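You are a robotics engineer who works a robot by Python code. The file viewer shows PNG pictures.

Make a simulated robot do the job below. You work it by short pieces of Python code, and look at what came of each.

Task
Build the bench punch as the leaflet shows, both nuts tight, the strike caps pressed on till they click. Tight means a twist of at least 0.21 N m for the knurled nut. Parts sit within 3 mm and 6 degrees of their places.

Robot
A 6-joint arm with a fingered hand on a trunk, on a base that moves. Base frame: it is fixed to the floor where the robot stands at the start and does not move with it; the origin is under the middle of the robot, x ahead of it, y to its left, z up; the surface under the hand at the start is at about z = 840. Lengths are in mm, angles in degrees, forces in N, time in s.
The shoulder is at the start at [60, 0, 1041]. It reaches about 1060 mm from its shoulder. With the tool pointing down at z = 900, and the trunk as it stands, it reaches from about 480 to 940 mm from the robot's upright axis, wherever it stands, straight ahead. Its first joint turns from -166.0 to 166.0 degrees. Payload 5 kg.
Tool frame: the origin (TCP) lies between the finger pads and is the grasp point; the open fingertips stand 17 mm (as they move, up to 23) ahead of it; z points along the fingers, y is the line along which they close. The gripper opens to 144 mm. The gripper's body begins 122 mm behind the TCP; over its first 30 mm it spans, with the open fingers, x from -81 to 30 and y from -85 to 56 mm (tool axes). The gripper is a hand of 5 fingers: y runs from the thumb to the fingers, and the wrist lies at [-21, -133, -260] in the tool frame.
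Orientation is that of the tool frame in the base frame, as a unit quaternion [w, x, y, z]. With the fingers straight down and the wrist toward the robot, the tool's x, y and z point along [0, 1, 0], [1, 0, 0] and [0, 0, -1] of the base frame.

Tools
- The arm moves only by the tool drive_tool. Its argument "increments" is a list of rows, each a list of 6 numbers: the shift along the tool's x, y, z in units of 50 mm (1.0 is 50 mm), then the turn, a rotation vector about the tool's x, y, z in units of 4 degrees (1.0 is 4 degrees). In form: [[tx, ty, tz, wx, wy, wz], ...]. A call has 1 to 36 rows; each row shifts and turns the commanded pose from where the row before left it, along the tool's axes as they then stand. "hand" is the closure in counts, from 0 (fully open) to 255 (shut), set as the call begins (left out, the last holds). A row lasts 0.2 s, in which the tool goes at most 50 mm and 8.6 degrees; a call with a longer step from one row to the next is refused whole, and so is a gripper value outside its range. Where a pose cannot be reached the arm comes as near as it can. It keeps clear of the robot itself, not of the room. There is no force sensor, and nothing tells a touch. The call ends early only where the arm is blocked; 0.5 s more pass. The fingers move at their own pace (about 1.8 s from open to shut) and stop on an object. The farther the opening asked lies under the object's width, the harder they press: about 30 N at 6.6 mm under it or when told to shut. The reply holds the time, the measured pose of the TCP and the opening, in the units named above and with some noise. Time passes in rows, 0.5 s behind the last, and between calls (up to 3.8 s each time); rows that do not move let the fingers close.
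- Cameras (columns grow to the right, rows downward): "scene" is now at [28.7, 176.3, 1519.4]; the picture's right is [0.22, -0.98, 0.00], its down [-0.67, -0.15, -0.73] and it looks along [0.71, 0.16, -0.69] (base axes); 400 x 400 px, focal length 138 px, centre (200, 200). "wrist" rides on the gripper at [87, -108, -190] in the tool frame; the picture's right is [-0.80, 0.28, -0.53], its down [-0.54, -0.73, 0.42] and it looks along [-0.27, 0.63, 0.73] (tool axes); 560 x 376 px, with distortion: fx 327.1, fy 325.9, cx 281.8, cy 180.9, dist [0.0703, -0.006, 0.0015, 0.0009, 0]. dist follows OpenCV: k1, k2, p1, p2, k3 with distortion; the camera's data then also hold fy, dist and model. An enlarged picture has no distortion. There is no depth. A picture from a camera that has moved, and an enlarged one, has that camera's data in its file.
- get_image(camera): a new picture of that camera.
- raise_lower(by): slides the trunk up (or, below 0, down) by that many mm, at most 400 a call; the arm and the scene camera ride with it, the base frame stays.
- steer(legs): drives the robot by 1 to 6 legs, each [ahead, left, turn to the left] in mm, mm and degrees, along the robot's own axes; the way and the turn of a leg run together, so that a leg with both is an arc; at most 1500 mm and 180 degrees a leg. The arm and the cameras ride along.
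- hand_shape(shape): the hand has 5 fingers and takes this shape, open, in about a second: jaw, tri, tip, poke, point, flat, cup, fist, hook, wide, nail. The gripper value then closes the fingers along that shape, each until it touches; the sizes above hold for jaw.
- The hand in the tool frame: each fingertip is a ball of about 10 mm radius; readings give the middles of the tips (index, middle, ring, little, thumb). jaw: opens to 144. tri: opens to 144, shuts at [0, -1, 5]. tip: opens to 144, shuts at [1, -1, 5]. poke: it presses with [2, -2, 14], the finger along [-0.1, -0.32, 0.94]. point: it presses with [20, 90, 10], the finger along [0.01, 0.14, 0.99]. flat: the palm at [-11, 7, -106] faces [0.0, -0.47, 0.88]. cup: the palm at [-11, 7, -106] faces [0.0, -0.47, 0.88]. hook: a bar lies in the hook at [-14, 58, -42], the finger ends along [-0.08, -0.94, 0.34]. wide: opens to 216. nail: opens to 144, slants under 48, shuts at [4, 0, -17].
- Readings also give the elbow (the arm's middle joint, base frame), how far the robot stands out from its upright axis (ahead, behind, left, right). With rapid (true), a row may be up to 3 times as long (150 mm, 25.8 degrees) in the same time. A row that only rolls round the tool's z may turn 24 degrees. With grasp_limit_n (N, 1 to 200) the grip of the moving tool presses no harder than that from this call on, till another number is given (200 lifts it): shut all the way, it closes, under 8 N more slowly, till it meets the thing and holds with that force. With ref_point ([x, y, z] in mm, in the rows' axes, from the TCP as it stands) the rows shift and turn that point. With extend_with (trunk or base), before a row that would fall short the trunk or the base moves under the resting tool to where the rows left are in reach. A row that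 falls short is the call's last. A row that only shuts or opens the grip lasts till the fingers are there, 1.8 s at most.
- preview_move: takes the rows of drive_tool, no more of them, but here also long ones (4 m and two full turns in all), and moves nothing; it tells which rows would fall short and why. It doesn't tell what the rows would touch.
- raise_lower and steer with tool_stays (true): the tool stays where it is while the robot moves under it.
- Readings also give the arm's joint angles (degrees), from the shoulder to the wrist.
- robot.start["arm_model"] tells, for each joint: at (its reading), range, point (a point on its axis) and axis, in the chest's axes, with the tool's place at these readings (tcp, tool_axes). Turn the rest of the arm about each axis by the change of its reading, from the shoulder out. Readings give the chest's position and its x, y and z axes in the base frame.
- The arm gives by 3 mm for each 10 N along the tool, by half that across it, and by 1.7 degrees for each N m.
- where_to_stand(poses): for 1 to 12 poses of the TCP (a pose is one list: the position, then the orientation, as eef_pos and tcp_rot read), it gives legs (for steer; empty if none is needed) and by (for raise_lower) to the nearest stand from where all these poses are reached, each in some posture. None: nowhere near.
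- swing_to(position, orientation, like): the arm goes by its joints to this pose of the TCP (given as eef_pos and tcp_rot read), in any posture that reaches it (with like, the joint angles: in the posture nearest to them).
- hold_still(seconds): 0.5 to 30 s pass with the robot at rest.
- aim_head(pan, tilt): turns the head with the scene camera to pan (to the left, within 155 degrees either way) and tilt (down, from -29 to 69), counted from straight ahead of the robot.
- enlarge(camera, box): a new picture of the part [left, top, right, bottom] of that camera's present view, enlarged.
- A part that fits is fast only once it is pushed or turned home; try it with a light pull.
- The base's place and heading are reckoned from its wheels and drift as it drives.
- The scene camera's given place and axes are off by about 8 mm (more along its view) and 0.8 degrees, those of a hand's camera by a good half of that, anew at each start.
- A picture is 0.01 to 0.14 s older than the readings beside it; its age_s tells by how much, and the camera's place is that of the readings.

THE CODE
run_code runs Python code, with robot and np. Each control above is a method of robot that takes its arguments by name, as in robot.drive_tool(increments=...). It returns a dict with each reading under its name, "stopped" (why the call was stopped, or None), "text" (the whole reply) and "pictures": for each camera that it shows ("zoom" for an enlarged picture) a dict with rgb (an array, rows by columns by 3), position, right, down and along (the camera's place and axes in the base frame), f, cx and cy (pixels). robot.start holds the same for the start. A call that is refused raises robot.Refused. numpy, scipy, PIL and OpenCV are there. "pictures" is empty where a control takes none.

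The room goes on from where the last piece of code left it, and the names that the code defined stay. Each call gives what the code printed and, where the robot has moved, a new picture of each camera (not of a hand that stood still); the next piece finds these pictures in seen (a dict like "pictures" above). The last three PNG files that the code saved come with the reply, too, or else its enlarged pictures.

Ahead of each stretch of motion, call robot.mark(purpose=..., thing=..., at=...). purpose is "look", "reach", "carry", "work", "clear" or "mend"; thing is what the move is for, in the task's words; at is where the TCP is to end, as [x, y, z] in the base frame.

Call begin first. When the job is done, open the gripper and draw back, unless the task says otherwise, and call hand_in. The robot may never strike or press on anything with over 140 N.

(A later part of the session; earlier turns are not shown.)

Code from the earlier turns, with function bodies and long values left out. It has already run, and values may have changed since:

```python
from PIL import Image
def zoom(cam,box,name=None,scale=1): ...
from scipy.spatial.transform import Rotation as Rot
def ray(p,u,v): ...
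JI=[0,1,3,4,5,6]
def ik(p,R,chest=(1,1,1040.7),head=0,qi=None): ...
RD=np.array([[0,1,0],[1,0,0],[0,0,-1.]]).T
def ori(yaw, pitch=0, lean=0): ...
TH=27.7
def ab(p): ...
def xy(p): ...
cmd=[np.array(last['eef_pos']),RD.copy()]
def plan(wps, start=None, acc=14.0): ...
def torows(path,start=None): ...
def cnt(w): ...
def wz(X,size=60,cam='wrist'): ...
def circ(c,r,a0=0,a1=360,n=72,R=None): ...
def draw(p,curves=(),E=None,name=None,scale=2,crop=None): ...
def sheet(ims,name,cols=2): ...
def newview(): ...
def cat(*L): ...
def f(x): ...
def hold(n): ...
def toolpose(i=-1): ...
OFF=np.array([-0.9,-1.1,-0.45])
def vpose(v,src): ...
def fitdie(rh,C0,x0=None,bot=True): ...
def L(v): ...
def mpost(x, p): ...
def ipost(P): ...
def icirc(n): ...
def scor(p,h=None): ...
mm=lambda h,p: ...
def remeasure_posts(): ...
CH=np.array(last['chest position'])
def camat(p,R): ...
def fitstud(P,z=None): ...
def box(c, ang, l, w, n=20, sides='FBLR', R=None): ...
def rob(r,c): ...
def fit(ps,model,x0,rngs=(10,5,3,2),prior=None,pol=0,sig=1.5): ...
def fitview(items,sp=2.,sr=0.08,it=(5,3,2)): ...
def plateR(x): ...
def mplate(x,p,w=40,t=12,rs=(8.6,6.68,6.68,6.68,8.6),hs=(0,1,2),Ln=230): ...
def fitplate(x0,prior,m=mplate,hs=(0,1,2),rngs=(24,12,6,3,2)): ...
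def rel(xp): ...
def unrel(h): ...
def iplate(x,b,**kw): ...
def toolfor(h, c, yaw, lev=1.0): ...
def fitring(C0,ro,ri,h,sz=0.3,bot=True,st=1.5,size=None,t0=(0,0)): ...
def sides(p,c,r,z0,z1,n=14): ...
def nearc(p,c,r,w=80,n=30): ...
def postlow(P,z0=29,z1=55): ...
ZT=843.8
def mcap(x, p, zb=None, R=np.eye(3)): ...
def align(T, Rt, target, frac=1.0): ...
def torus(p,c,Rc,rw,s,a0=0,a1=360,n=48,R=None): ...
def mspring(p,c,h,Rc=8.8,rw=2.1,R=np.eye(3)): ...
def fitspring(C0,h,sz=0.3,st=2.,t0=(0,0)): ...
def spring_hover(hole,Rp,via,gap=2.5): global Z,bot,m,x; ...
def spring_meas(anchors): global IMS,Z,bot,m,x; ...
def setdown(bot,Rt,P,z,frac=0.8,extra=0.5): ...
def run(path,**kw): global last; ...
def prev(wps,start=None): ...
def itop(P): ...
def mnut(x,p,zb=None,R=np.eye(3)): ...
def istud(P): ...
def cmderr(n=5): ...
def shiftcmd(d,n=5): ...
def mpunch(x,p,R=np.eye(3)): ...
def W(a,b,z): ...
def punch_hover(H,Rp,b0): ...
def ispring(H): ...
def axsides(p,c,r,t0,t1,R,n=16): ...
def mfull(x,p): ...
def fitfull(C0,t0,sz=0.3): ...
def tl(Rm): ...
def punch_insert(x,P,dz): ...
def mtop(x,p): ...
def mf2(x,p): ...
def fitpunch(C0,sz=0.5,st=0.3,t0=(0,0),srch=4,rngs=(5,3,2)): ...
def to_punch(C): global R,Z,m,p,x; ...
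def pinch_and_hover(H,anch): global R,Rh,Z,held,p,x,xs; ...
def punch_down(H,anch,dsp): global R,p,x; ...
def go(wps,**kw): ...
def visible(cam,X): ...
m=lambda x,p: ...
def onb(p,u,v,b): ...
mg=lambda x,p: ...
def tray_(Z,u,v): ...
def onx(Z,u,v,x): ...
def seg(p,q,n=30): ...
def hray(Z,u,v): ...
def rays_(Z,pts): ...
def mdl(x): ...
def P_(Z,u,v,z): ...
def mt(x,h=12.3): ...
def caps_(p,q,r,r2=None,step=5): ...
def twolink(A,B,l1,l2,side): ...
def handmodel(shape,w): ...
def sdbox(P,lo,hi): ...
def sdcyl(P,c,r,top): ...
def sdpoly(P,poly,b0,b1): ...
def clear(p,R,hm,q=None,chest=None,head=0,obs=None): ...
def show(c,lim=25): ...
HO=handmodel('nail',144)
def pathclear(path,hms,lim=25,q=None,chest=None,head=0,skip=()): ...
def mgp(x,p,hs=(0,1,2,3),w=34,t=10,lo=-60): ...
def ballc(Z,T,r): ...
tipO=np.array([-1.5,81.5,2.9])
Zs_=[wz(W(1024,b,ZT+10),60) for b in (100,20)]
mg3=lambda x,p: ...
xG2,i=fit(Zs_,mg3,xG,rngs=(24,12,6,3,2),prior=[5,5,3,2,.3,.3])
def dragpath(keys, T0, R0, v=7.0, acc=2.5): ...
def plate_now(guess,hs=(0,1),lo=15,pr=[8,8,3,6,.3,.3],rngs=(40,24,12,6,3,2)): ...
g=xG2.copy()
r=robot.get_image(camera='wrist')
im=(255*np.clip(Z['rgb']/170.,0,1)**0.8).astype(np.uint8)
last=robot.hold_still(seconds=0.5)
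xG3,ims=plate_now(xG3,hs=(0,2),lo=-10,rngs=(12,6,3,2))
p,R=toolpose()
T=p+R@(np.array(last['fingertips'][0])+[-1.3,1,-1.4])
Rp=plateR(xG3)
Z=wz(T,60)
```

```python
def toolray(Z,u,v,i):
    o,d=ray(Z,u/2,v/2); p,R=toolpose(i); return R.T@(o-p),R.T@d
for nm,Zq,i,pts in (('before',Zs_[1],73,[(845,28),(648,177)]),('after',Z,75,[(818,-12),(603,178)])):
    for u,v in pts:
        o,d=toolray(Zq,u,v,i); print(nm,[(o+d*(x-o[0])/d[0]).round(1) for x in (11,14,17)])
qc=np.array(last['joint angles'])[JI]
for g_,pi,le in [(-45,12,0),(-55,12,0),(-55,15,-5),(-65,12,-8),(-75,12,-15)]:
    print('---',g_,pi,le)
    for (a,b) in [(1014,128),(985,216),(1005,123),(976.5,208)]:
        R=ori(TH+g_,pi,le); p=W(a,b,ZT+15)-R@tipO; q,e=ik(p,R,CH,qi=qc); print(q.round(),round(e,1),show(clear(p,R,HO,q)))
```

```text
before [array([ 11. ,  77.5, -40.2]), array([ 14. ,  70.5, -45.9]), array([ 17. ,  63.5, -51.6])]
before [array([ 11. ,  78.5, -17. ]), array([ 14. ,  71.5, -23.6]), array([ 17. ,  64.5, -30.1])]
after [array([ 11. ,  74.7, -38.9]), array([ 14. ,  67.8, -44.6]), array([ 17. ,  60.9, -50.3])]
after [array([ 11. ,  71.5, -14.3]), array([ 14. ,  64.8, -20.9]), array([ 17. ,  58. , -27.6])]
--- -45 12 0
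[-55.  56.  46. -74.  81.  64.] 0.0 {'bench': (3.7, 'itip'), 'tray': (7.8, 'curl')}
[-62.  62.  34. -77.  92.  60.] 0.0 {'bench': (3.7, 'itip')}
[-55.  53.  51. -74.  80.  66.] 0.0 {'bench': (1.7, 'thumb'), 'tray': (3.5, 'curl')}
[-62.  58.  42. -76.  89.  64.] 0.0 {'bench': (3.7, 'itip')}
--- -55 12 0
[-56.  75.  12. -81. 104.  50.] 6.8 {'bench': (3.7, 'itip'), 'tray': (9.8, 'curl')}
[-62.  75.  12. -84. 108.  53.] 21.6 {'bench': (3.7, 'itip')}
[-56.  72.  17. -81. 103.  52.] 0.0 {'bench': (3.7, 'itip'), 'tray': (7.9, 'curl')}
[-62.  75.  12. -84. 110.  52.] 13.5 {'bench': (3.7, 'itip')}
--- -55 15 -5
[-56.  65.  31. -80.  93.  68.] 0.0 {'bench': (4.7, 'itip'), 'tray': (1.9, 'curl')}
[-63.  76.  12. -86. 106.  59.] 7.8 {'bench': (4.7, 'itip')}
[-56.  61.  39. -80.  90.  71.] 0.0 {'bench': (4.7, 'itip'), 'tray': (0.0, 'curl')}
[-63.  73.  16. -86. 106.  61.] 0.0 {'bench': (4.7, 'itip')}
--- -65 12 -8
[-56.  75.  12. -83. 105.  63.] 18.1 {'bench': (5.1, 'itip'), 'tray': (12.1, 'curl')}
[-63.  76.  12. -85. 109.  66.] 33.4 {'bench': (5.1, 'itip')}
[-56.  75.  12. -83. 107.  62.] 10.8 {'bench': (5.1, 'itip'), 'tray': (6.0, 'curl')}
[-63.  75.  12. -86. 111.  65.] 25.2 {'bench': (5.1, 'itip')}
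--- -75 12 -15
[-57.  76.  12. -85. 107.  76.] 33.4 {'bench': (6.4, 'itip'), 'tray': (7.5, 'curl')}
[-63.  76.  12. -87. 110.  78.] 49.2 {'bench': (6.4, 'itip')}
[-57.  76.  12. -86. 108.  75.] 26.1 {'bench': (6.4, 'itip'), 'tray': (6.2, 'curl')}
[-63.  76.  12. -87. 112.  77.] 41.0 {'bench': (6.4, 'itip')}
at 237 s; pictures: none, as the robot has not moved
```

```python
from scipy.interpolate import PchipInterpolator
def keypath(keys,pt,v=35.,acc=12.,vend=2.):
    # keys rows: (a,b,z,yaw-TH,pitch,lean) of the commanded tool point pt; the first row is the present pose
    K=np.array(keys,float); pose=lambda k:(W(*k[:3])-ori(TH+k[3],k[4],k[5])@pt,ori(TH+k[3],k[4],k[5]))
    def dist(A,B): return max(np.linalg.norm(A[0]-B[0]),np.linalg.norm((A[0]+A[1]@pt)-(B[0]+B[1]@pt)),np.linalg.norm(Rot.from_matrix(A[1].T@B[1]).as_rotvec())*50/np.radians(8.4))
    u=np.r_[0,np.cumsum([dist(pose(K[i]),pose(K[i+1])) for i in range(len(K)-1)])]; f_=PchipInterpolator(u,K,axis=0)
    uu=np.linspace(0,u[-1],300); Ps=[pose(f_(x)) for x in uu]; ss=np.r_[0,np.cumsum([dist(Ps[i],Ps[i+1]) for i in range(299)])]
    vv=np.minimum(v,np.minimum(np.sqrt(4+2*acc*ss),np.sqrt(vend**2+2*acc*(ss[-1]-ss)))); t=np.r_[0,np.cumsum(np.diff(ss)*2/(vv[1:]+vv[:-1]))]
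    n=int(np.ceil(t[-1])); return [pose(f_(x)) for x in np.interp(np.linspace(0,t[-1],n+1)[1:],t,uu)]
def keynow(pt):
    e=Rot.from_matrix(cmd[1]@RD.T).as_euler('ZXY',degrees=True); return np.r_[ab(cmd[0]+cmd[1]@pt),e[0]-TH,-e[2],-e[1]]
def runp(path,**kw):
    rows=torows(path)
    t=robot.preview_move(increments=rows[:36])['text']
    if 'every row is in reach' not in t: print(t); raise RuntimeError('preview')
    return run(path,**kw)
k0=keynow(tipO); print(k0)
hl=ab(xG3[:3]+plateR(xG3)[:,1]*95); print(hl)
keys=[k0,k0+[0,2,18,-2,0,-1],[1012,115,890,-30,-7,10],[hl[0]+0.5,hl[1],ZT+10+20,-45,11,2]]
path=keypath(keys,tipO,v=42); pathclear(path,[HO],30); print([round(clear(p+OFF,R,HO)['tray'][0]) for p,R in path])
```

```text
[1017.12   78.85  857.21    6.    -14.     20.  ]
[1014.38  128.07  849.36]
rows 12 ik err 14.6 q end [-55.  78.   2. -79. 105.  36.] {'bench': (5.5, 'itip', 0), 'tray': (11.9, 'ttip', 0), 'spr1': (26.9, 'index', 0)}
[12, 24, 28, 30, 29, 26, 29, 36, 42, 32, 25, 23]
at 237 s; pictures: none, as the robot has not moved
```

```python
keys=[k0,k0+[0,3,18,-1,0,-3],[1012,105,889,-14,-9,3],[1013,122,886,-34,2,0],[hl[0]+0.5,hl[1],ZT+10+20,-45,11,0]]
path=keypath(keys,tipO,v=42); pathclear(path,[HO],30); print([round(clear(p+OFF,R,HO)['tray'][0]) for p,R in path]); print(robot.preview_move(increments=torows(path))['text'])
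```

```text
rows 13 ik err 0.0 q end [-54.  55.  44. -73.  83.  61.] {'bench': (5.0, 'itip', 0), 'tray': (11.4, 'ttip', 0), 'spr1': (26.7, 'index', 0)}
[11, 24, 29, 30, 28, 23, 15, 13, 26, 37, 29, 24, 22]
every row is in reach
fingertips at the last pose, as now bent (base frame): [[829.0, 590.0, 870.0], [740.0, 603.0, 928.0], [728.0, 584.0, 938.0], [720.0, 570.0, 947.0], [685.0, 634.0, 844.0]]
at 239 s; pictures: scene, wrist
```

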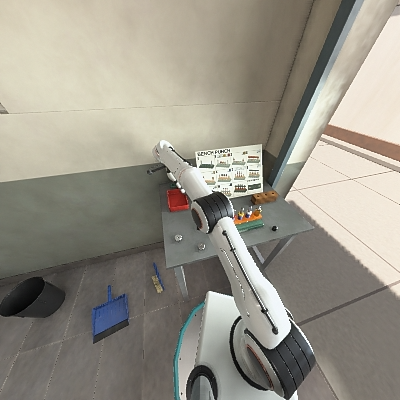

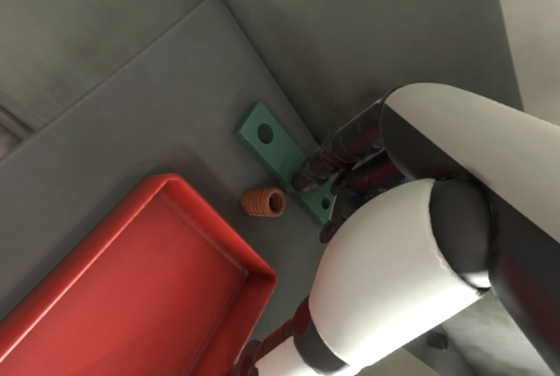

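```python
keys=[k0,k0+[0,3,19,-1,0,-3],[1012,105,893,-14,-9,3],[1013,122,891,-34,2,0],[hl[0]+0.5,hl[1],ZT+10+20,-45,11,0]]
path=keypath(keys,tipO,v=42)
robot.mark(purpose='mend',thing='green top plate (fingertip slipped; seat it in the large hole)',at=L(path[-1][0]))
runp(path,hand=0,grasp_limit_n=200); newview(); print(last['fingertips'],last['width'])
g=xG3.copy(); g[4:]=0
xG4,ims=plate_now(g,hs=(0,1,2),lo=-10,rngs=(24,12,6,3,2)); p,R=toolpose(); T=p+R@(np.array(last['fingertips'][0])+[-1.3,1,-1.4]); Rp=plateR(xG4); print('tip in plate',Rp.T@(T-xG4[:3]),p-cmd[0]-OFF)
Z=wz(T,60); sheet(ims+[draw(Z,[mgp(xG4,Z),ballc(Z,T,8.8)],scale=1)],'a.png')
```

```text
t 242.7 pos [762.3 610.8 863.4] meas-cmd [-0.27  0.26  2.3 ] rot [ 0.3  -0.21  0.34] w 133.7 stop None
view 76 cam in tool [  86.3  -106.68 -189.69] drot [0.01 0.12 0.12]
[[0.0, 77.9, 4.6], [-12.3, -6.3, -67.3], [-35.2, -9.7, -77.7], [-50.8, -11.7, -87.7], [-0.8, -83.3, 2.5]] 133.7
plate [1019.84   30.4   849.43] phi 4.3 [-0.31 -0.15] 284 0.79
tip in plate [ 0.81 99.46 25.04] [0.69 0.33 1.4 ]
at 245 s; pictures: scene, wrist, a.png
```

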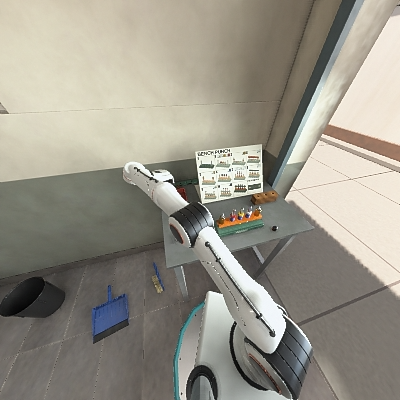

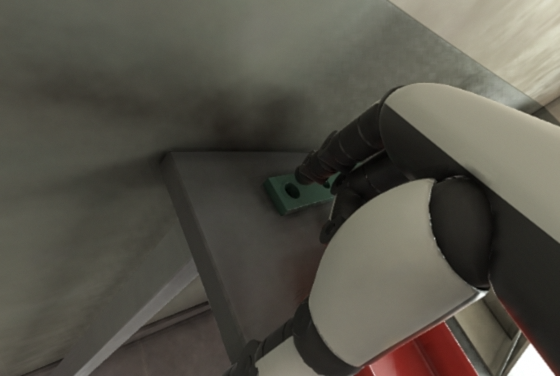

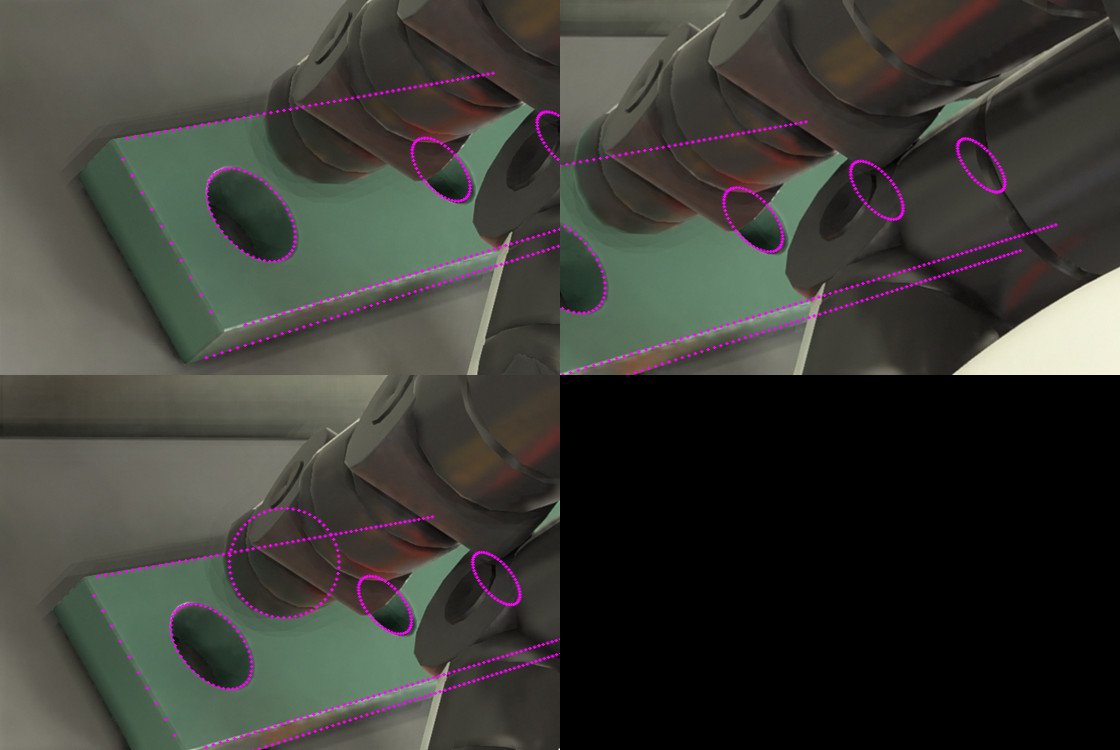

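```python
g=xG4.copy(); g[2]=850.8; g[4:]=0
xG4,ims=plate_now(g,hs=(0,),lo=30,pr=[8,8,0.3,3,.05,.05],rngs=(12,6,3,2))
tipO=np.array([0,78.5,4.6])+[-1.3,1,-1.4]; p,R=toolpose(); T=p+R@tipO; Hh=xG4[:3]+plateR(xG4)[:,1]*95; d=Hh+[0,0,4.6]-T; print(ab(Hh),ab(d))
pe=cmd[0]+d
robot.mark(purpose='reach',thing='green top plate (fingertip into its large hole)',at=L(pe))
go([(pe+[0,0,9],None,10,5),(pe,None,3.5)]); newview(); print(last['fingertips'][0],last['width'])
xG5,ims=plate_now(xG4,hs=(0,),lo=30,pr=[8,8,2,3,.05,.05],rngs=(24,12,6,3,2)); p,R=toolpose(); T=p+R@(np.array(last['fingertips'][0])+[-1.3,1,-1.4]); Rp=plateR(xG5); print('tip in plate',Rp.T@(T-xG5[:3]),p-cmd[0]-OFF)
Z=wz(T,50); draw(Z,[mgp(xG5,Z),ballc(Z,T,8.8)],scale=2,name='a.png');None
```

```text
plate [1019.29   32.56  850.53] phi 4.4 [-0.01 -0.01] 264 0.81
[1012.    127.28  850.51] [ -1.53  -2.08 -18.94]
t 249.0 pos [762.  608.5 844.6] meas-cmd [-0.18  0.51  2.45] rot [ 0.21 -0.27  0.33] w 133.7 stop None
view 77 cam in tool [  85.29 -108.79 -189.43] drot [0.13 0.1  0.04]
[-0.5, 79.0, 5.2] 133.7
plate [1020.02   30.58  849.75] phi 3.78 [-0.01 -0.  ] 195 0.58
tip in plate [-2.24 96.56  4.79] [0.02 0.39 1.2 ]
at 251 s; pictures: scene, wrist, a.png
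```

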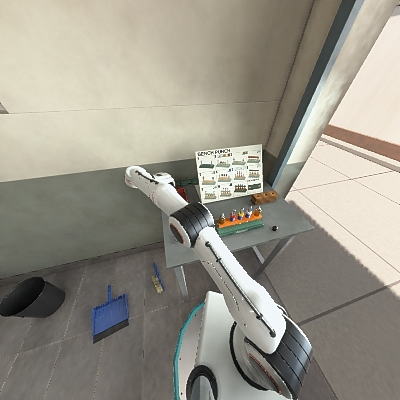

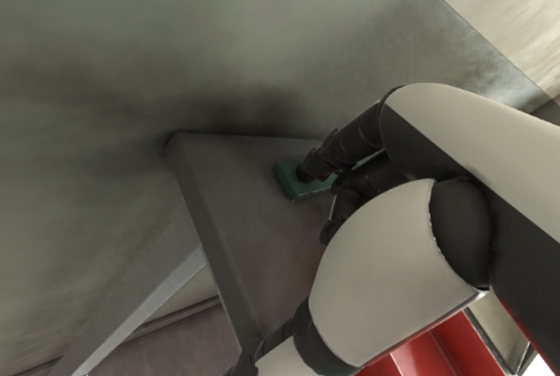

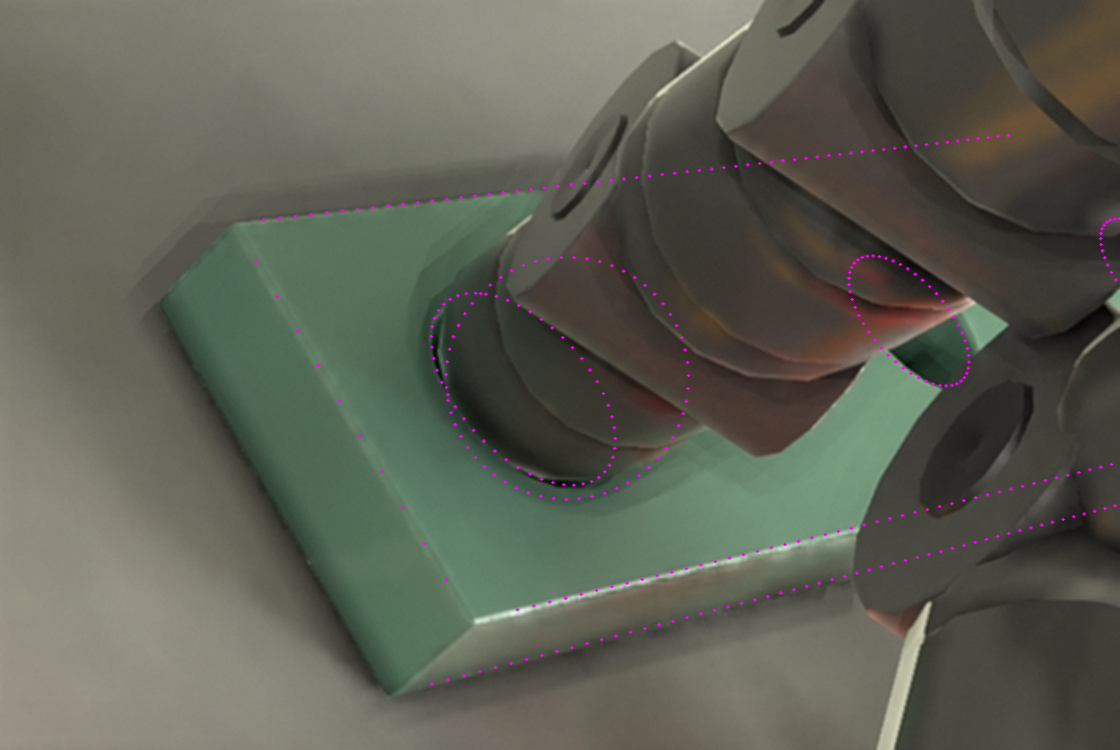

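```python
T0c=cmd[0]+cmd[1]@tipO
path=dragpath([(-1,3,-0.7,0.1),(-31,88,-0.7,5)],T0c,cmd[1],v=9)
pathclear(path,[HO])
robot.mark(purpose='work',thing='green top plate (slide it out from the wall)',at=L(path[-1][0]))
runp(path); newview(); print(last['fingertips'][0],last['width'])
p,R=toolpose(); T=p+R@(np.array(last['fingertips'][0])+[-1.3,1,-1.4]); g=xG5.copy(); g[3]=TH+13; g[:3]=T-plateR(g)@[-2.2,96.5,4.5]
xG6,ims=plate_now(g,hs=(0,),lo=30,pr=[8,8,2,6,.05,.05],rngs=(40,24,12,6,3,2)); Rp=plateR(xG6); print('tip in plate',Rp.T@(T-xG6[:3]),p-cmd[0]-OFF)
Z=wz(T,90); draw(Z,[mgp(xG6,Z),ballc(Z,T,8.8)],scale=2,name='a.png'); Zs2=scor(zoom('scene',[145,145,215,215],'b.png',2))
```

```text
rows 13 ik err 0.0 q end [-61.  54.  49. -73.  81.  66.] {'bench': (-1.5, 'itip', 1), 'tray': (4.3, 'curl', 1)}
t 254.4 pos [693.3 664.2 843.3] meas-cmd [ 1.33 -0.69  1.85] rot [-0.09 -0.34  0.14] w 130.9 stop None
view 78 cam in tool [  87.13 -110.72 -188.4 ] drot [-0.04  0.15 -0.02]
[1.7, 81.2, 4.1] 130.9
plate [1015.61  127.79  853.27] phi 20.93 [-0.02 -0.  ] 102 1.03
tip in plate [ 1.02 92.77  1.65] [0.37 0.24 0.56]
at 258 s; pictures: scene, wrist, a.png, b.png
```

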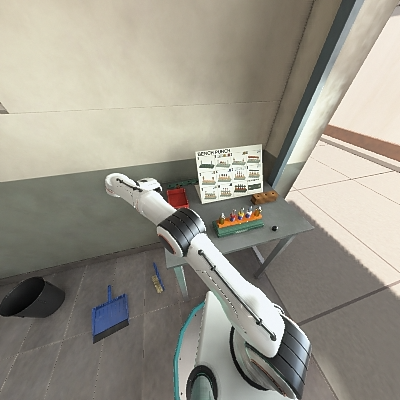

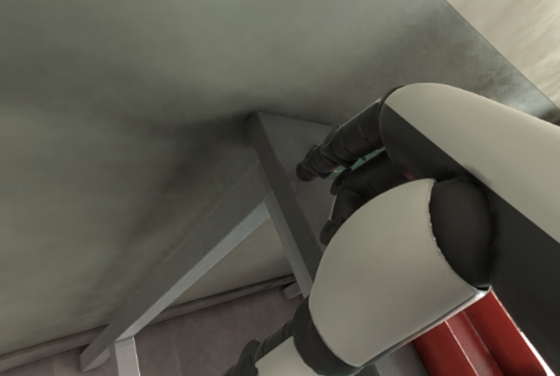

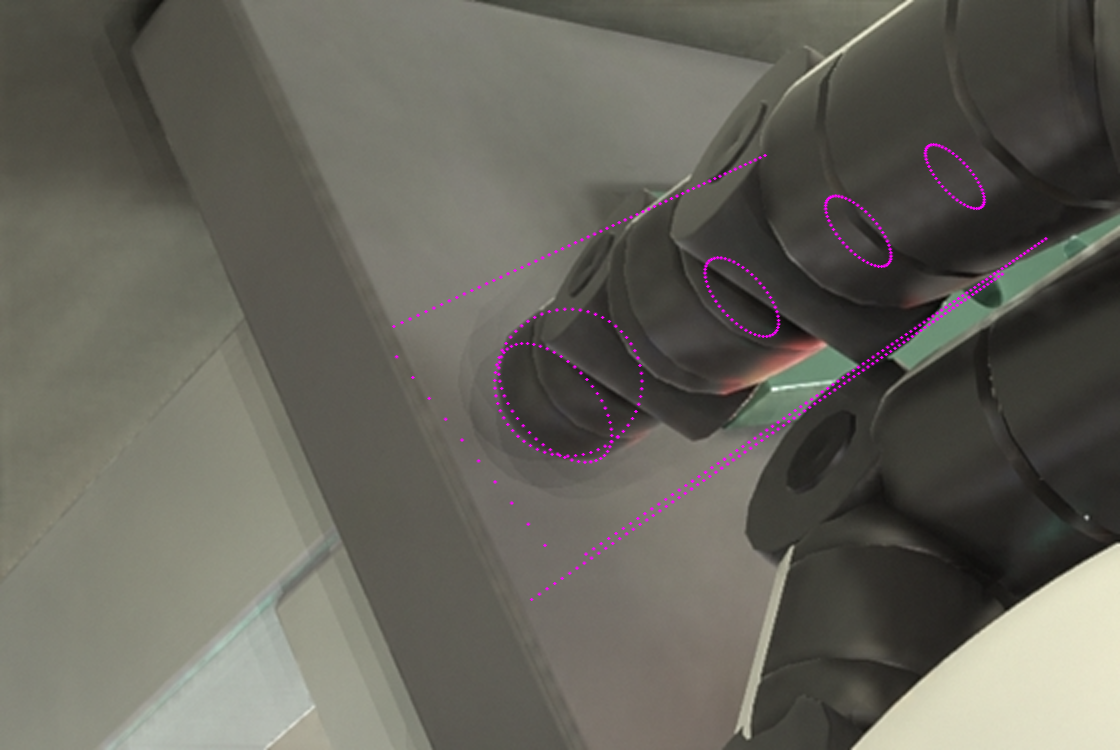

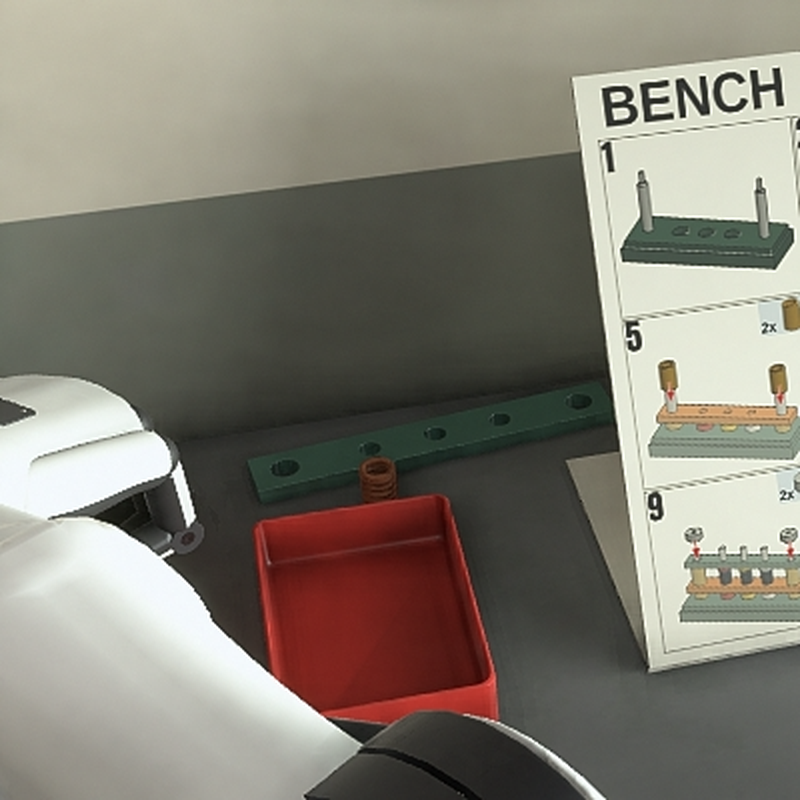

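```python
pts=[(285,468),(370,449),(434,434),(500,420),(577,402)]
H_=[P_(Zs2,u,v,ZT+10) for u,v in pts]; print(H_)
print('spring',P_(Zs2,379,467,ZT+29),'tray',P_(Zs2,258,521,878.5),P_(Zs2,447,496,878.5),'foot',P_(Zs2,567,459,ZT+3))
Zw=wz(W(1000,110,ZT+10),110); im=(255*np.clip(Zw['rgb']/190.,0,1)**0.8).astype(np.uint8); Image.fromarray(im).resize((1120,750),Image.LANCZOS).save('z1.png')
```

```text
[array([1009.5,  152.7,  853.8]), array([1015.3,   99.8,  853.8]), array([1020.6,   58.8,  853.8]), array([1024.5,   15.8,  853.8]), array([1031. ,  -36. ,  853.8])]
spring [969.7  98.8 872.8] tray [929.8 172.4 878.5] [924.4  65.9 878.5] foot [982.4 -17.6 846.8]
at 260 s; pictures: z1.png
```

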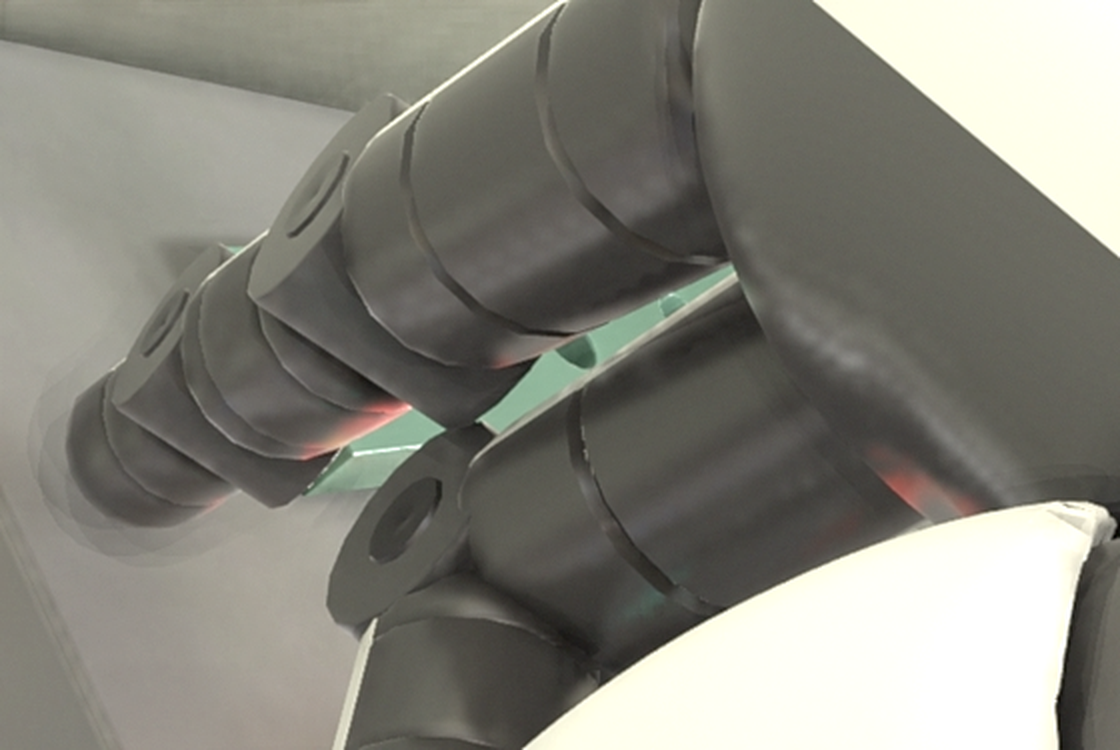

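```python
tipO=np.array([0,80,4.6])+[-1.3,1,-1.4]
k0=keynow(tipO); print(k0)
keys=[k0,k0+[2,-6,14,0,-0.5,0],[1002,165,874,-43,8.5,0],[1006,154,869,-43,8,0]]
path=keypath(keys,tipO,v=25); pathclear(path,[HO],30)
robot.mark(purpose='mend',thing='green top plate (fingertip slipped; seat it again in the large hole)',at=L(path[-1][0]))
runp(path); newview(); print(last['fingertips'][0],last['width'])
g=np.r_[W(1017,60,850.5),TH+6.5,0,0]
xG6,ims=plate_now(g,hs=(0,),lo=30,pr=[8,8,0.5,3,.05,.05],rngs=(40,24,12,6,3,2)); p,R=toolpose(); T=p+R@(np.array(last['fingertips'][0])+[-1.3,1,-1.4]); Rp=plateR(xG6); print('tip in plate',Rp.T@(T-xG6[:3]),p-cmd[0]-OFF)
Z=wz(T,70); draw(Z,[mgp(xG6,Z),ballc(Z,T,8.8)],scale=2,name='a.png');None
```

```text
[982.27 214.53 853.77 -40.    11.    -0.  ]
rows 5 ik err 0.0 q end [-55.  55.  43. -69.  83.  58.] {'bench': (5.5, 'itip', 0), 'tray': (25.6, 'curl', 4)}
t 262.1 pos [740.7 625.6 862.8] meas-cmd [-0.96 -0.92  1.9 ] rot [-0.29 -0.31  0.13] w 130.9 stop None
view 79 cam in tool [  86.85 -108.67 -190.85] drot [ 0.12 -0.15  0.12]
[1.7, 81.2, 4.1] 130.9
plate [1022.3    55.44  850.6 ] phi 9.65 [-0.  0.] 166 0.85
tip in plate [  1.46 100.12  20.82] [0.02 0.18 1.51]
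at 265 s; pictures: scene, wrist, a.png
```

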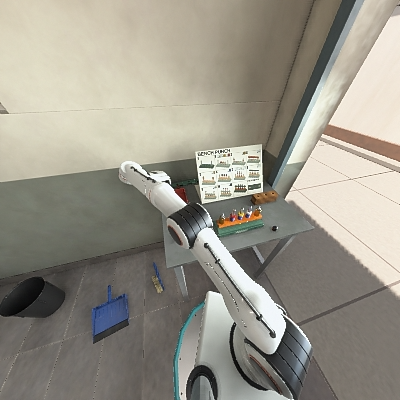

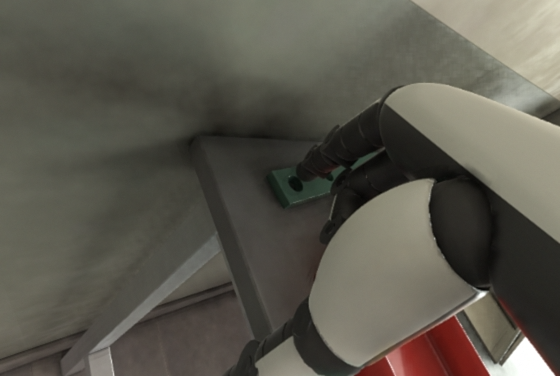

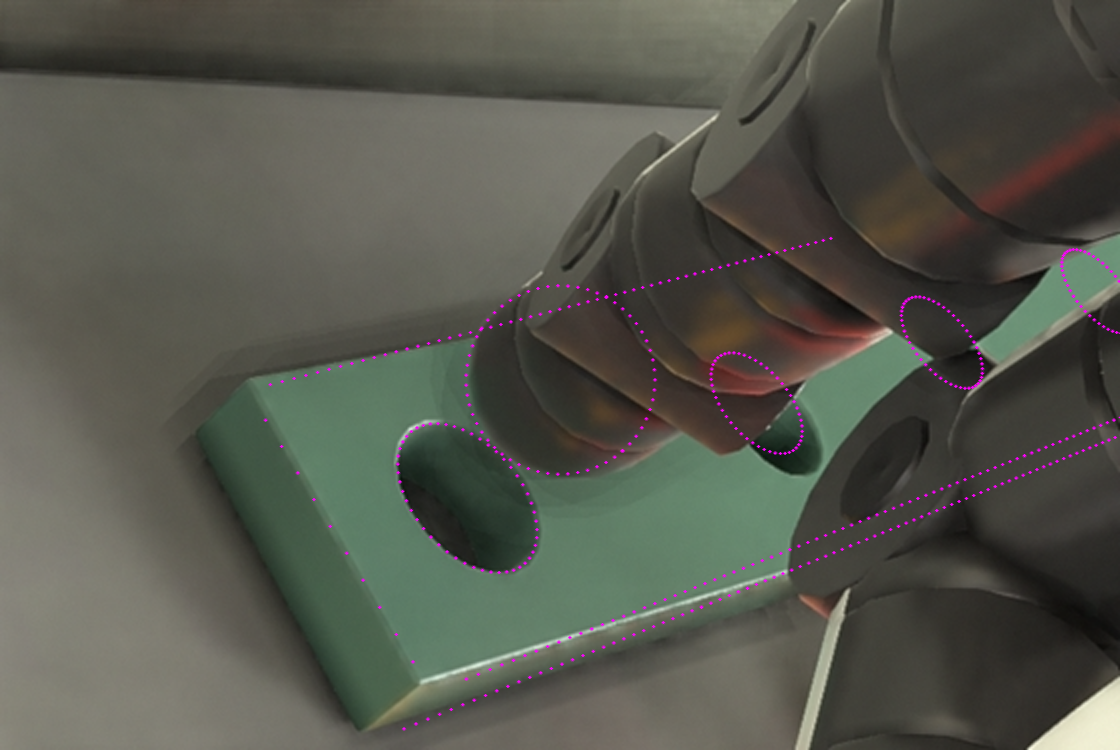

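```python
def mend_(x,p,l=45):
    # x: left hole top centre, yaw
    Rp=plateR(np.r_[x[:4],0,0]); c=x[:3]; c2=c+Rp[:,1]*(20-l/2); c3=c+Rp[:,1]*(20-35)
    return cat(circ(c,8.6,n=60,R=Rp),box(c2,0,l,34,n=25,sides='BL',R=Rp),box(c3,0,70,34,n=25,sides='F',R=Rp),box(c3-10*Rp[:,2],0,70,34,n=25,sides='FL',R=Rp))
def endfit(x0,pr=[6,6,1.5,4],rngs=(16,8,4,2)):
    Z=wz(x0[:3],60); x,i=fit(Z,mend_,x0,rngs=rngs,prior=pr); print('hole',ab(x[:3]),'phi',round(x[3]-TH,2),i['inl'],i['n'],round(i['med'],2)); return x,Z
x0=np.r_[xG6[:3]+plateR(xG6)[:,1]*95,TH+6.5]
xE,Z=endfit(x0); p,R=toolpose(); tipO=np.array(last['fingertips'][0])+[-1.3,1,-1.4]; T=p+R@tipO; print(ab(T-xE[:3]))
draw(Z,[mend_(xE,Z)],scale=2,name='a.png');None
```

```text
hole [1007.47  146.99  848.95] phi 6.48 219 309 0.23
[-0.51  7.4  22.46]
at 267 s; pictures: a.png
```

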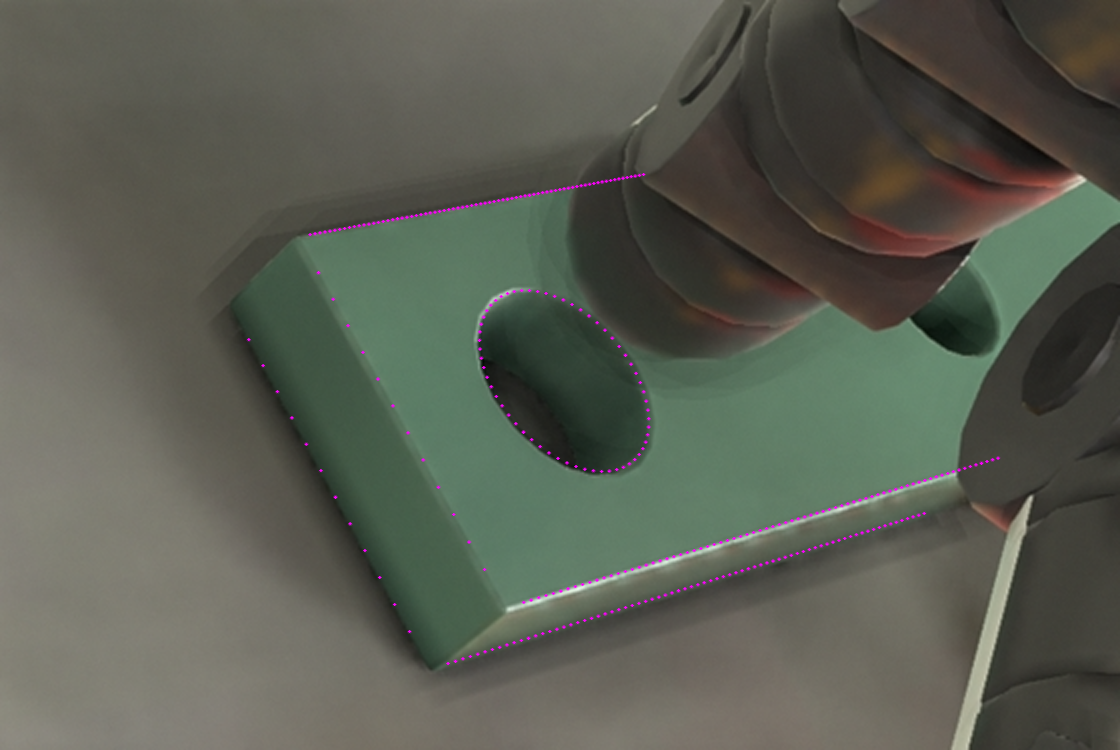

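```python
H60=handmodel('tip',60); t60=np.array([0.,40,4.]); qc=np.array(last['joint angles'])[JI]
for g_,pi,le in [(-45,-3,0),(-50,-3,0),(-55,-3,0),(-55,-3,-5),(-62,-3,-8)]:
    print('---',g_,pi,le)
    for (a,b) in [(1006,152),(975,217)]:
        R=ori(TH+g_,pi,le); p=W(a,b,ZT+12.5)-R@t60; q,e=ik(p,R,CH,qi=qc); print(q.round(),round(e,1),show(clear(p,R,H60,q)))
print(cnt(60))
```

```text
--- -45 -3 0
[-49.  71.  12. -61.  99.  36.] 10.8 {'wall': (24.2, 'index'), 'bench': (2.0, 'itip')}
[-54.  71.  12. -64. 103.  39.] 9.4 {'bench': (2.0, 'itip')}
--- -50 -3 0
[-49.  71.  12. -63. 101.  40.] 19.3 {'bench': (2.0, 'itip')}
[-55.  71.  12. -66. 105.  43.] 18.4 {'bench': (2.0, 'itip')}
--- -55 -3 0
[-50.  71.  12. -65. 103.  44.] 28.3 {'bench': (2.0, 'itip')}
[-55.  71.  12. -68. 107.  46.] 27.7 {'bench': (2.0, 'itip')}
--- -55 -3 -5
[-49.  71.  12. -63. 100.  47.] 11.8 {'bench': (2.4, 'itip')}
[-55.  71.  12. -66. 104.  50.] 10.9 {'bench': (2.4, 'itip')}
--- -62 -3 -8
[-50.  71.  12. -65. 102.  55.] 14.3 {'bench': (2.6, 'itip')}
[-55.  71.  12. -67. 106.  57.] 13.9 {'bench': (2.6, 'itip'), 'tray': (23.8, 'curl')}
148
at 267 s; pictures: none, as the robot has not moved
```

```python
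for g_,pi,le in [(-35,-3,-6),(-40,-3,-8),(-45,-3,-10),(-50,-3,-12),(-55,-3,-14),(-45,0,-8)]:
    print('---',g_,pi,le)
    for (a,b) in [(1006,152),(975,217)]:
        R=ori(TH+g_,pi,le); p=W(a,b,ZT+12.5)-R@t60; q,e=ik(p,R,CH,qi=qc); print(q.round(),round(e,1),show(clear(p,R,H60,q),30))
```

```text
--- -35 -3 -6
[-46.  53.  44. -47.  71.  45.] 0.0 {'wall': (26.4, 'index'), 'bench': (2.4, 'itip'), 'tray': (12.0, 'thumb'), 'spr1': (26.8, 'curl')}
[-52.  51.  46. -50.  73.  50.] 0.0 {'bench': (2.4, 'itip'), 'tray': (26.1, 'curl')}
--- -40 -3 -8
[-47.  53.  44. -49.  72.  51.] 0.0 {'wall': (28.5, 'index'), 'bench': (2.6, 'itip'), 'tray': (17.7, 'thumb'), 'spr1': (24.3, 'curl')}
[-53.  52.  46. -52.  75.  56.] 0.0 {'bench': (2.6, 'itip'), 'tray': (24.0, 'curl')}
--- -45 -3 -10
[-47.  54.  43. -51.  74.  56.] 0.0 {'bench': (2.7, 'itip'), 'tray': (23.6, 'thumb'), 'spr1': (22.2, 'curl')}
[-53.  52.  45. -53.  76.  61.] 0.0 {'bench': (2.7, 'itip'), 'tray': (21.7, 'curl')}
--- -50 -3 -12
[-48.  54.  42. -53.  75.  62.] 0.0 {'bench': (2.9, 'itip'), 'tray': (22.4, 'curl'), 'spr1': (20.4, 'curl')}
[-54.  53.  44. -55.  78.  67.] 0.0 {'bench': (2.9, 'itip'), 'tray': (18.6, 'curl')}
--- -55 -3 -14
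[-49.  55.  41. -55.  77.  68.] 0.0 {'bench': (3.1, 'itip'), 'tray': (20.0, 'curl'), 'spr1': (18.9, 'curl')}
[-54.  54.  43. -57.  81.  72.] 0.0 {'bench': (3.1, 'itip'), 'tray': (16.1, 'curl')}
--- -45 0 -8
[-49.  55.  42. -55.  76.  57.] 0.0 {'bench': (2.5, 'ttip'), 'tray': (24.4, 'curl'), 'spr1': (24.5, 'curl')}
[-55.  54.  43. -58.  79.  62.] 0.0 {'bench': (2.6, 'itip'), 'tray': (23.7, 'curl')}
at 267 s; pictures: none, as the robot has not moved
```

```python
R1=ori(TH-45,-3,-10); p1=W(1006.5,151,ZT+10+17)-R1@t60-OFF
wps=[(p1,R1,9)]; pathclear(plan(wps),[H60],30)
robot.mark(purpose='mend',thing='green top plate (hook the bent index in the large hole)',at=L(p1))
go(wps,hand=cnt(60)); newview(); print(last['fingertips'],last['width'])
x0=xE.copy(); x0[:3]=W(1006.5,150.3,851.6)
xE,Z=endfit(x0,pr=[6,6,0.3,2],rngs=(30,16,8,4,2)); p,R=toolpose(); tipO=np.array(last['fingertips'][0])+[-1.3,1,-1.4]; T=p+R@tipO; print(ab(T-xE[:3]),p-cmd[0]-OFF)
draw(Z,[mend_(xE,Z),ballc(Z,T,8.8)],scale=2,name='a.png');None
```

```text
rows 11 ik err 0.0 q end [-47.  54.  41. -51.  76.  54.] {'bench': (3.4, 'ttip', 1), 'tray': (25.7, 'curl', 0)}
t 269.8 pos [783.4 613.2 879.8] meas-cmd [-0.2  -0.27  2.55] rot [ 0.05 -0.03  0.29] w 60.7 stop None
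view 80 cam in tool [  86.96 -108.1  -189.53] drot [ 0.07  0.04 -0.  ]
[[0.5, 39.3, -5.1], [-11.8, -5.9, -66.7], [-35.2, -9.7, -77.7], [-51.6, -12.3, -86.5], [1.4, -41.5, -6.1]] 60.7
hole [1005.79  149.73  851.41] phi 6.64 187 309 0.68
[ 0.11 -0.87 30.91] [0.36 0.38 1.38]
at 270 s; pictures: scene, wrist, a.png
```

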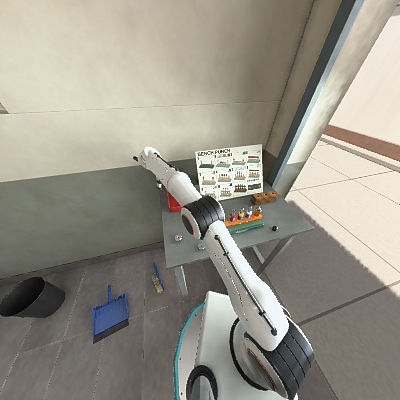

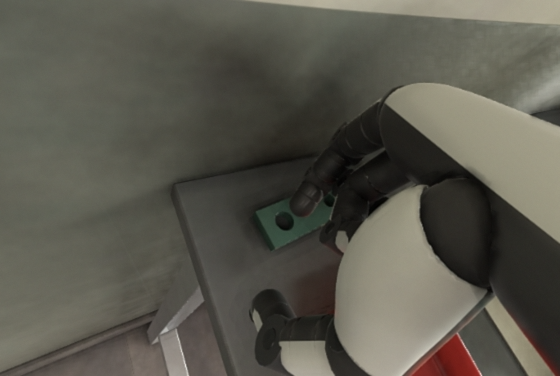

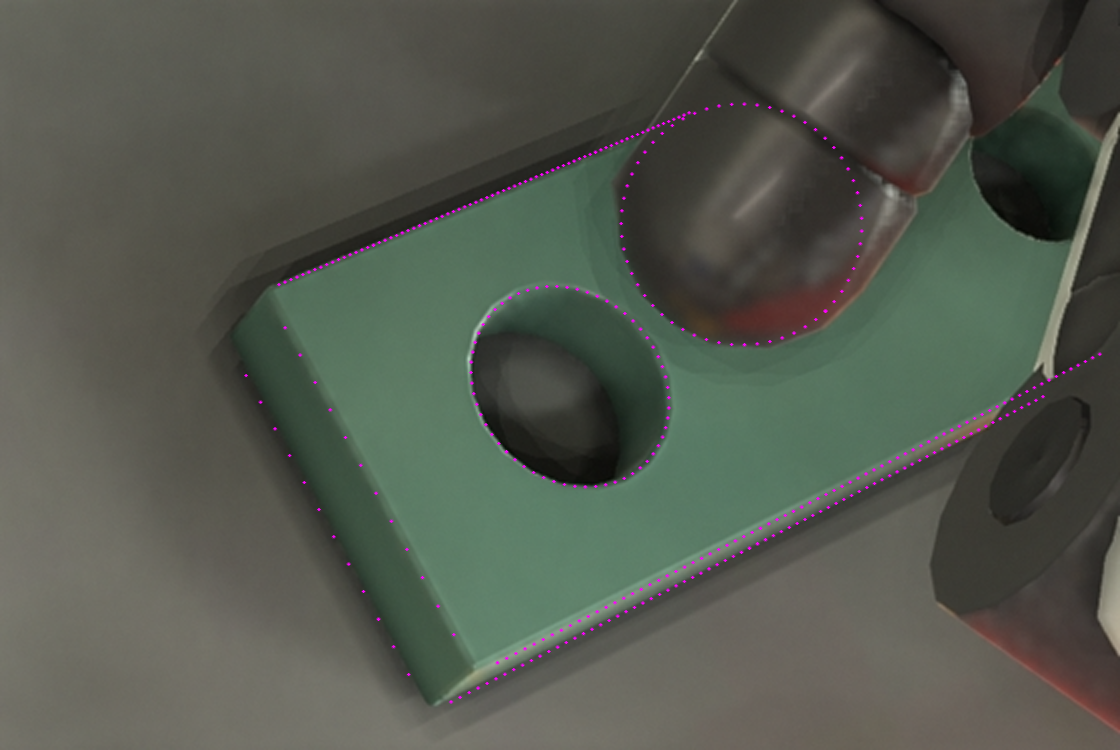

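```python
d=xE[:3]+[0,0,2.4]-T+xy((-0.7,0.7,0)); pe=cmd[0]+d
robot.mark(purpose='reach',thing='green top plate (fingertip into its large hole)',at=L(pe))
go([(pe+[0,0,9],None,12,5),(pe,None,3.5)]); newview(); print(last['fingertips'][0],last['width'])
xE2,Z=endfit(xE,pr=[6,6,1,2],rngs=(16,8,4,2)); p,R=toolpose(); T=p+R@(np.array(last['fingertips'][0])+[-1.3,1,-1.4]); print(ab(T-xE2[:3]),p-cmd[0]-OFF)
draw(Z,[mend_(xE2,Z),ballc(Z,T,8.8)],scale=2,name='a.png');None
```

```text
t 271.1 pos [782.  614.3 852.9] meas-cmd [-0.16 -0.18  4.16] rot [-0.   -0.34  0.19] w 60.6 stop None
view 81 cam in tool [  86.83 -107.64 -189.99] drot [0.13 0.03 0.19]
[-0.4, 38.6, -5.2] 60.6
hole [1006.2   148.97  848.92] phi 6.4 161 309 0.42
[-1.97  1.32  5.97] [0.59 0.47 2.29]
at 271 s; pictures: scene, wrist, a.png
```

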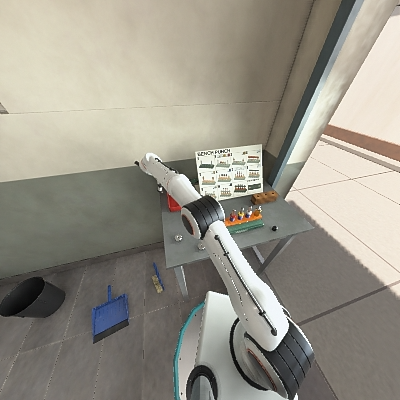

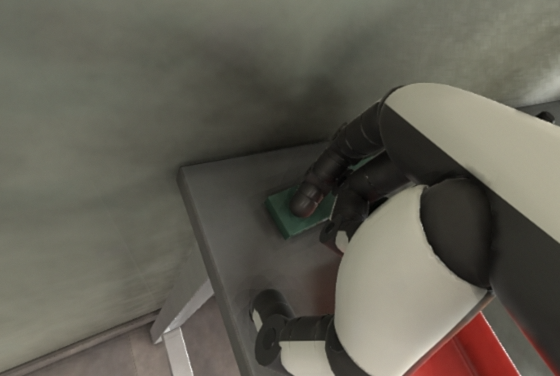

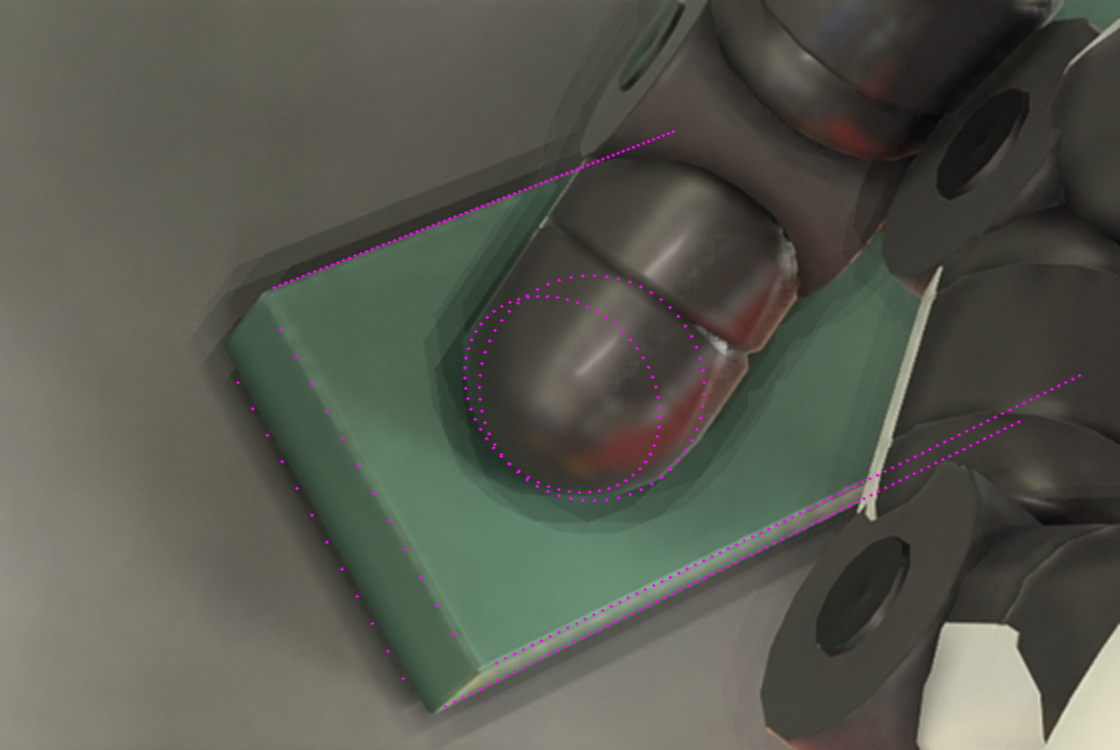

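```python
T0c=cmd[0]+cmd[1]@tipO
path=dragpath([(-15,31,0,1.5)],T0c,cmd[1],v=6,acc=1.5)
robot.mark(purpose='work',thing='green top plate (slide it out from the wall)',at=L(path[-1][0]+xy((-15,35,0))))
runp(path); newview(); print(last['fingertips'][0],last['width'])
x0=xE2.copy(); x0[:3]+=xy((-14,29,0)); x0[3]+=4
xE3,Z=endfit(x0,pr=[6,6,1,4],rngs=(30,16,8,4,2)); p,R=toolpose(); T=p+R@(np.array(last['fingertips'][0])+[-1.3,1,-1.4]); print(ab(T-xE3[:3]),p-cmd[0]-OFF)
draw(Z,[mend_(xE3,Z),ballc(Z,T,8.8)],scale=2,name='a.png');None
```

```text
t 273.2 pos [754.  634.9 852.4] meas-cmd [-0.12  0.95  3.66] rot [ 0.08 -0.54 -0.1 ] w 60.9 stop None
view 82 cam in tool [  85.51 -107.96 -189.89] drot [0.16 0.18 0.08]
[0.0, 39.6, -4.7] 60.9
hole [991.72 179.22 849.34] phi 11.45 140 309 0.45
[-1.91  1.9   4.68] [0.2  0.68 1.87]
at 273 s; pictures: scene, wrist, a.png
```

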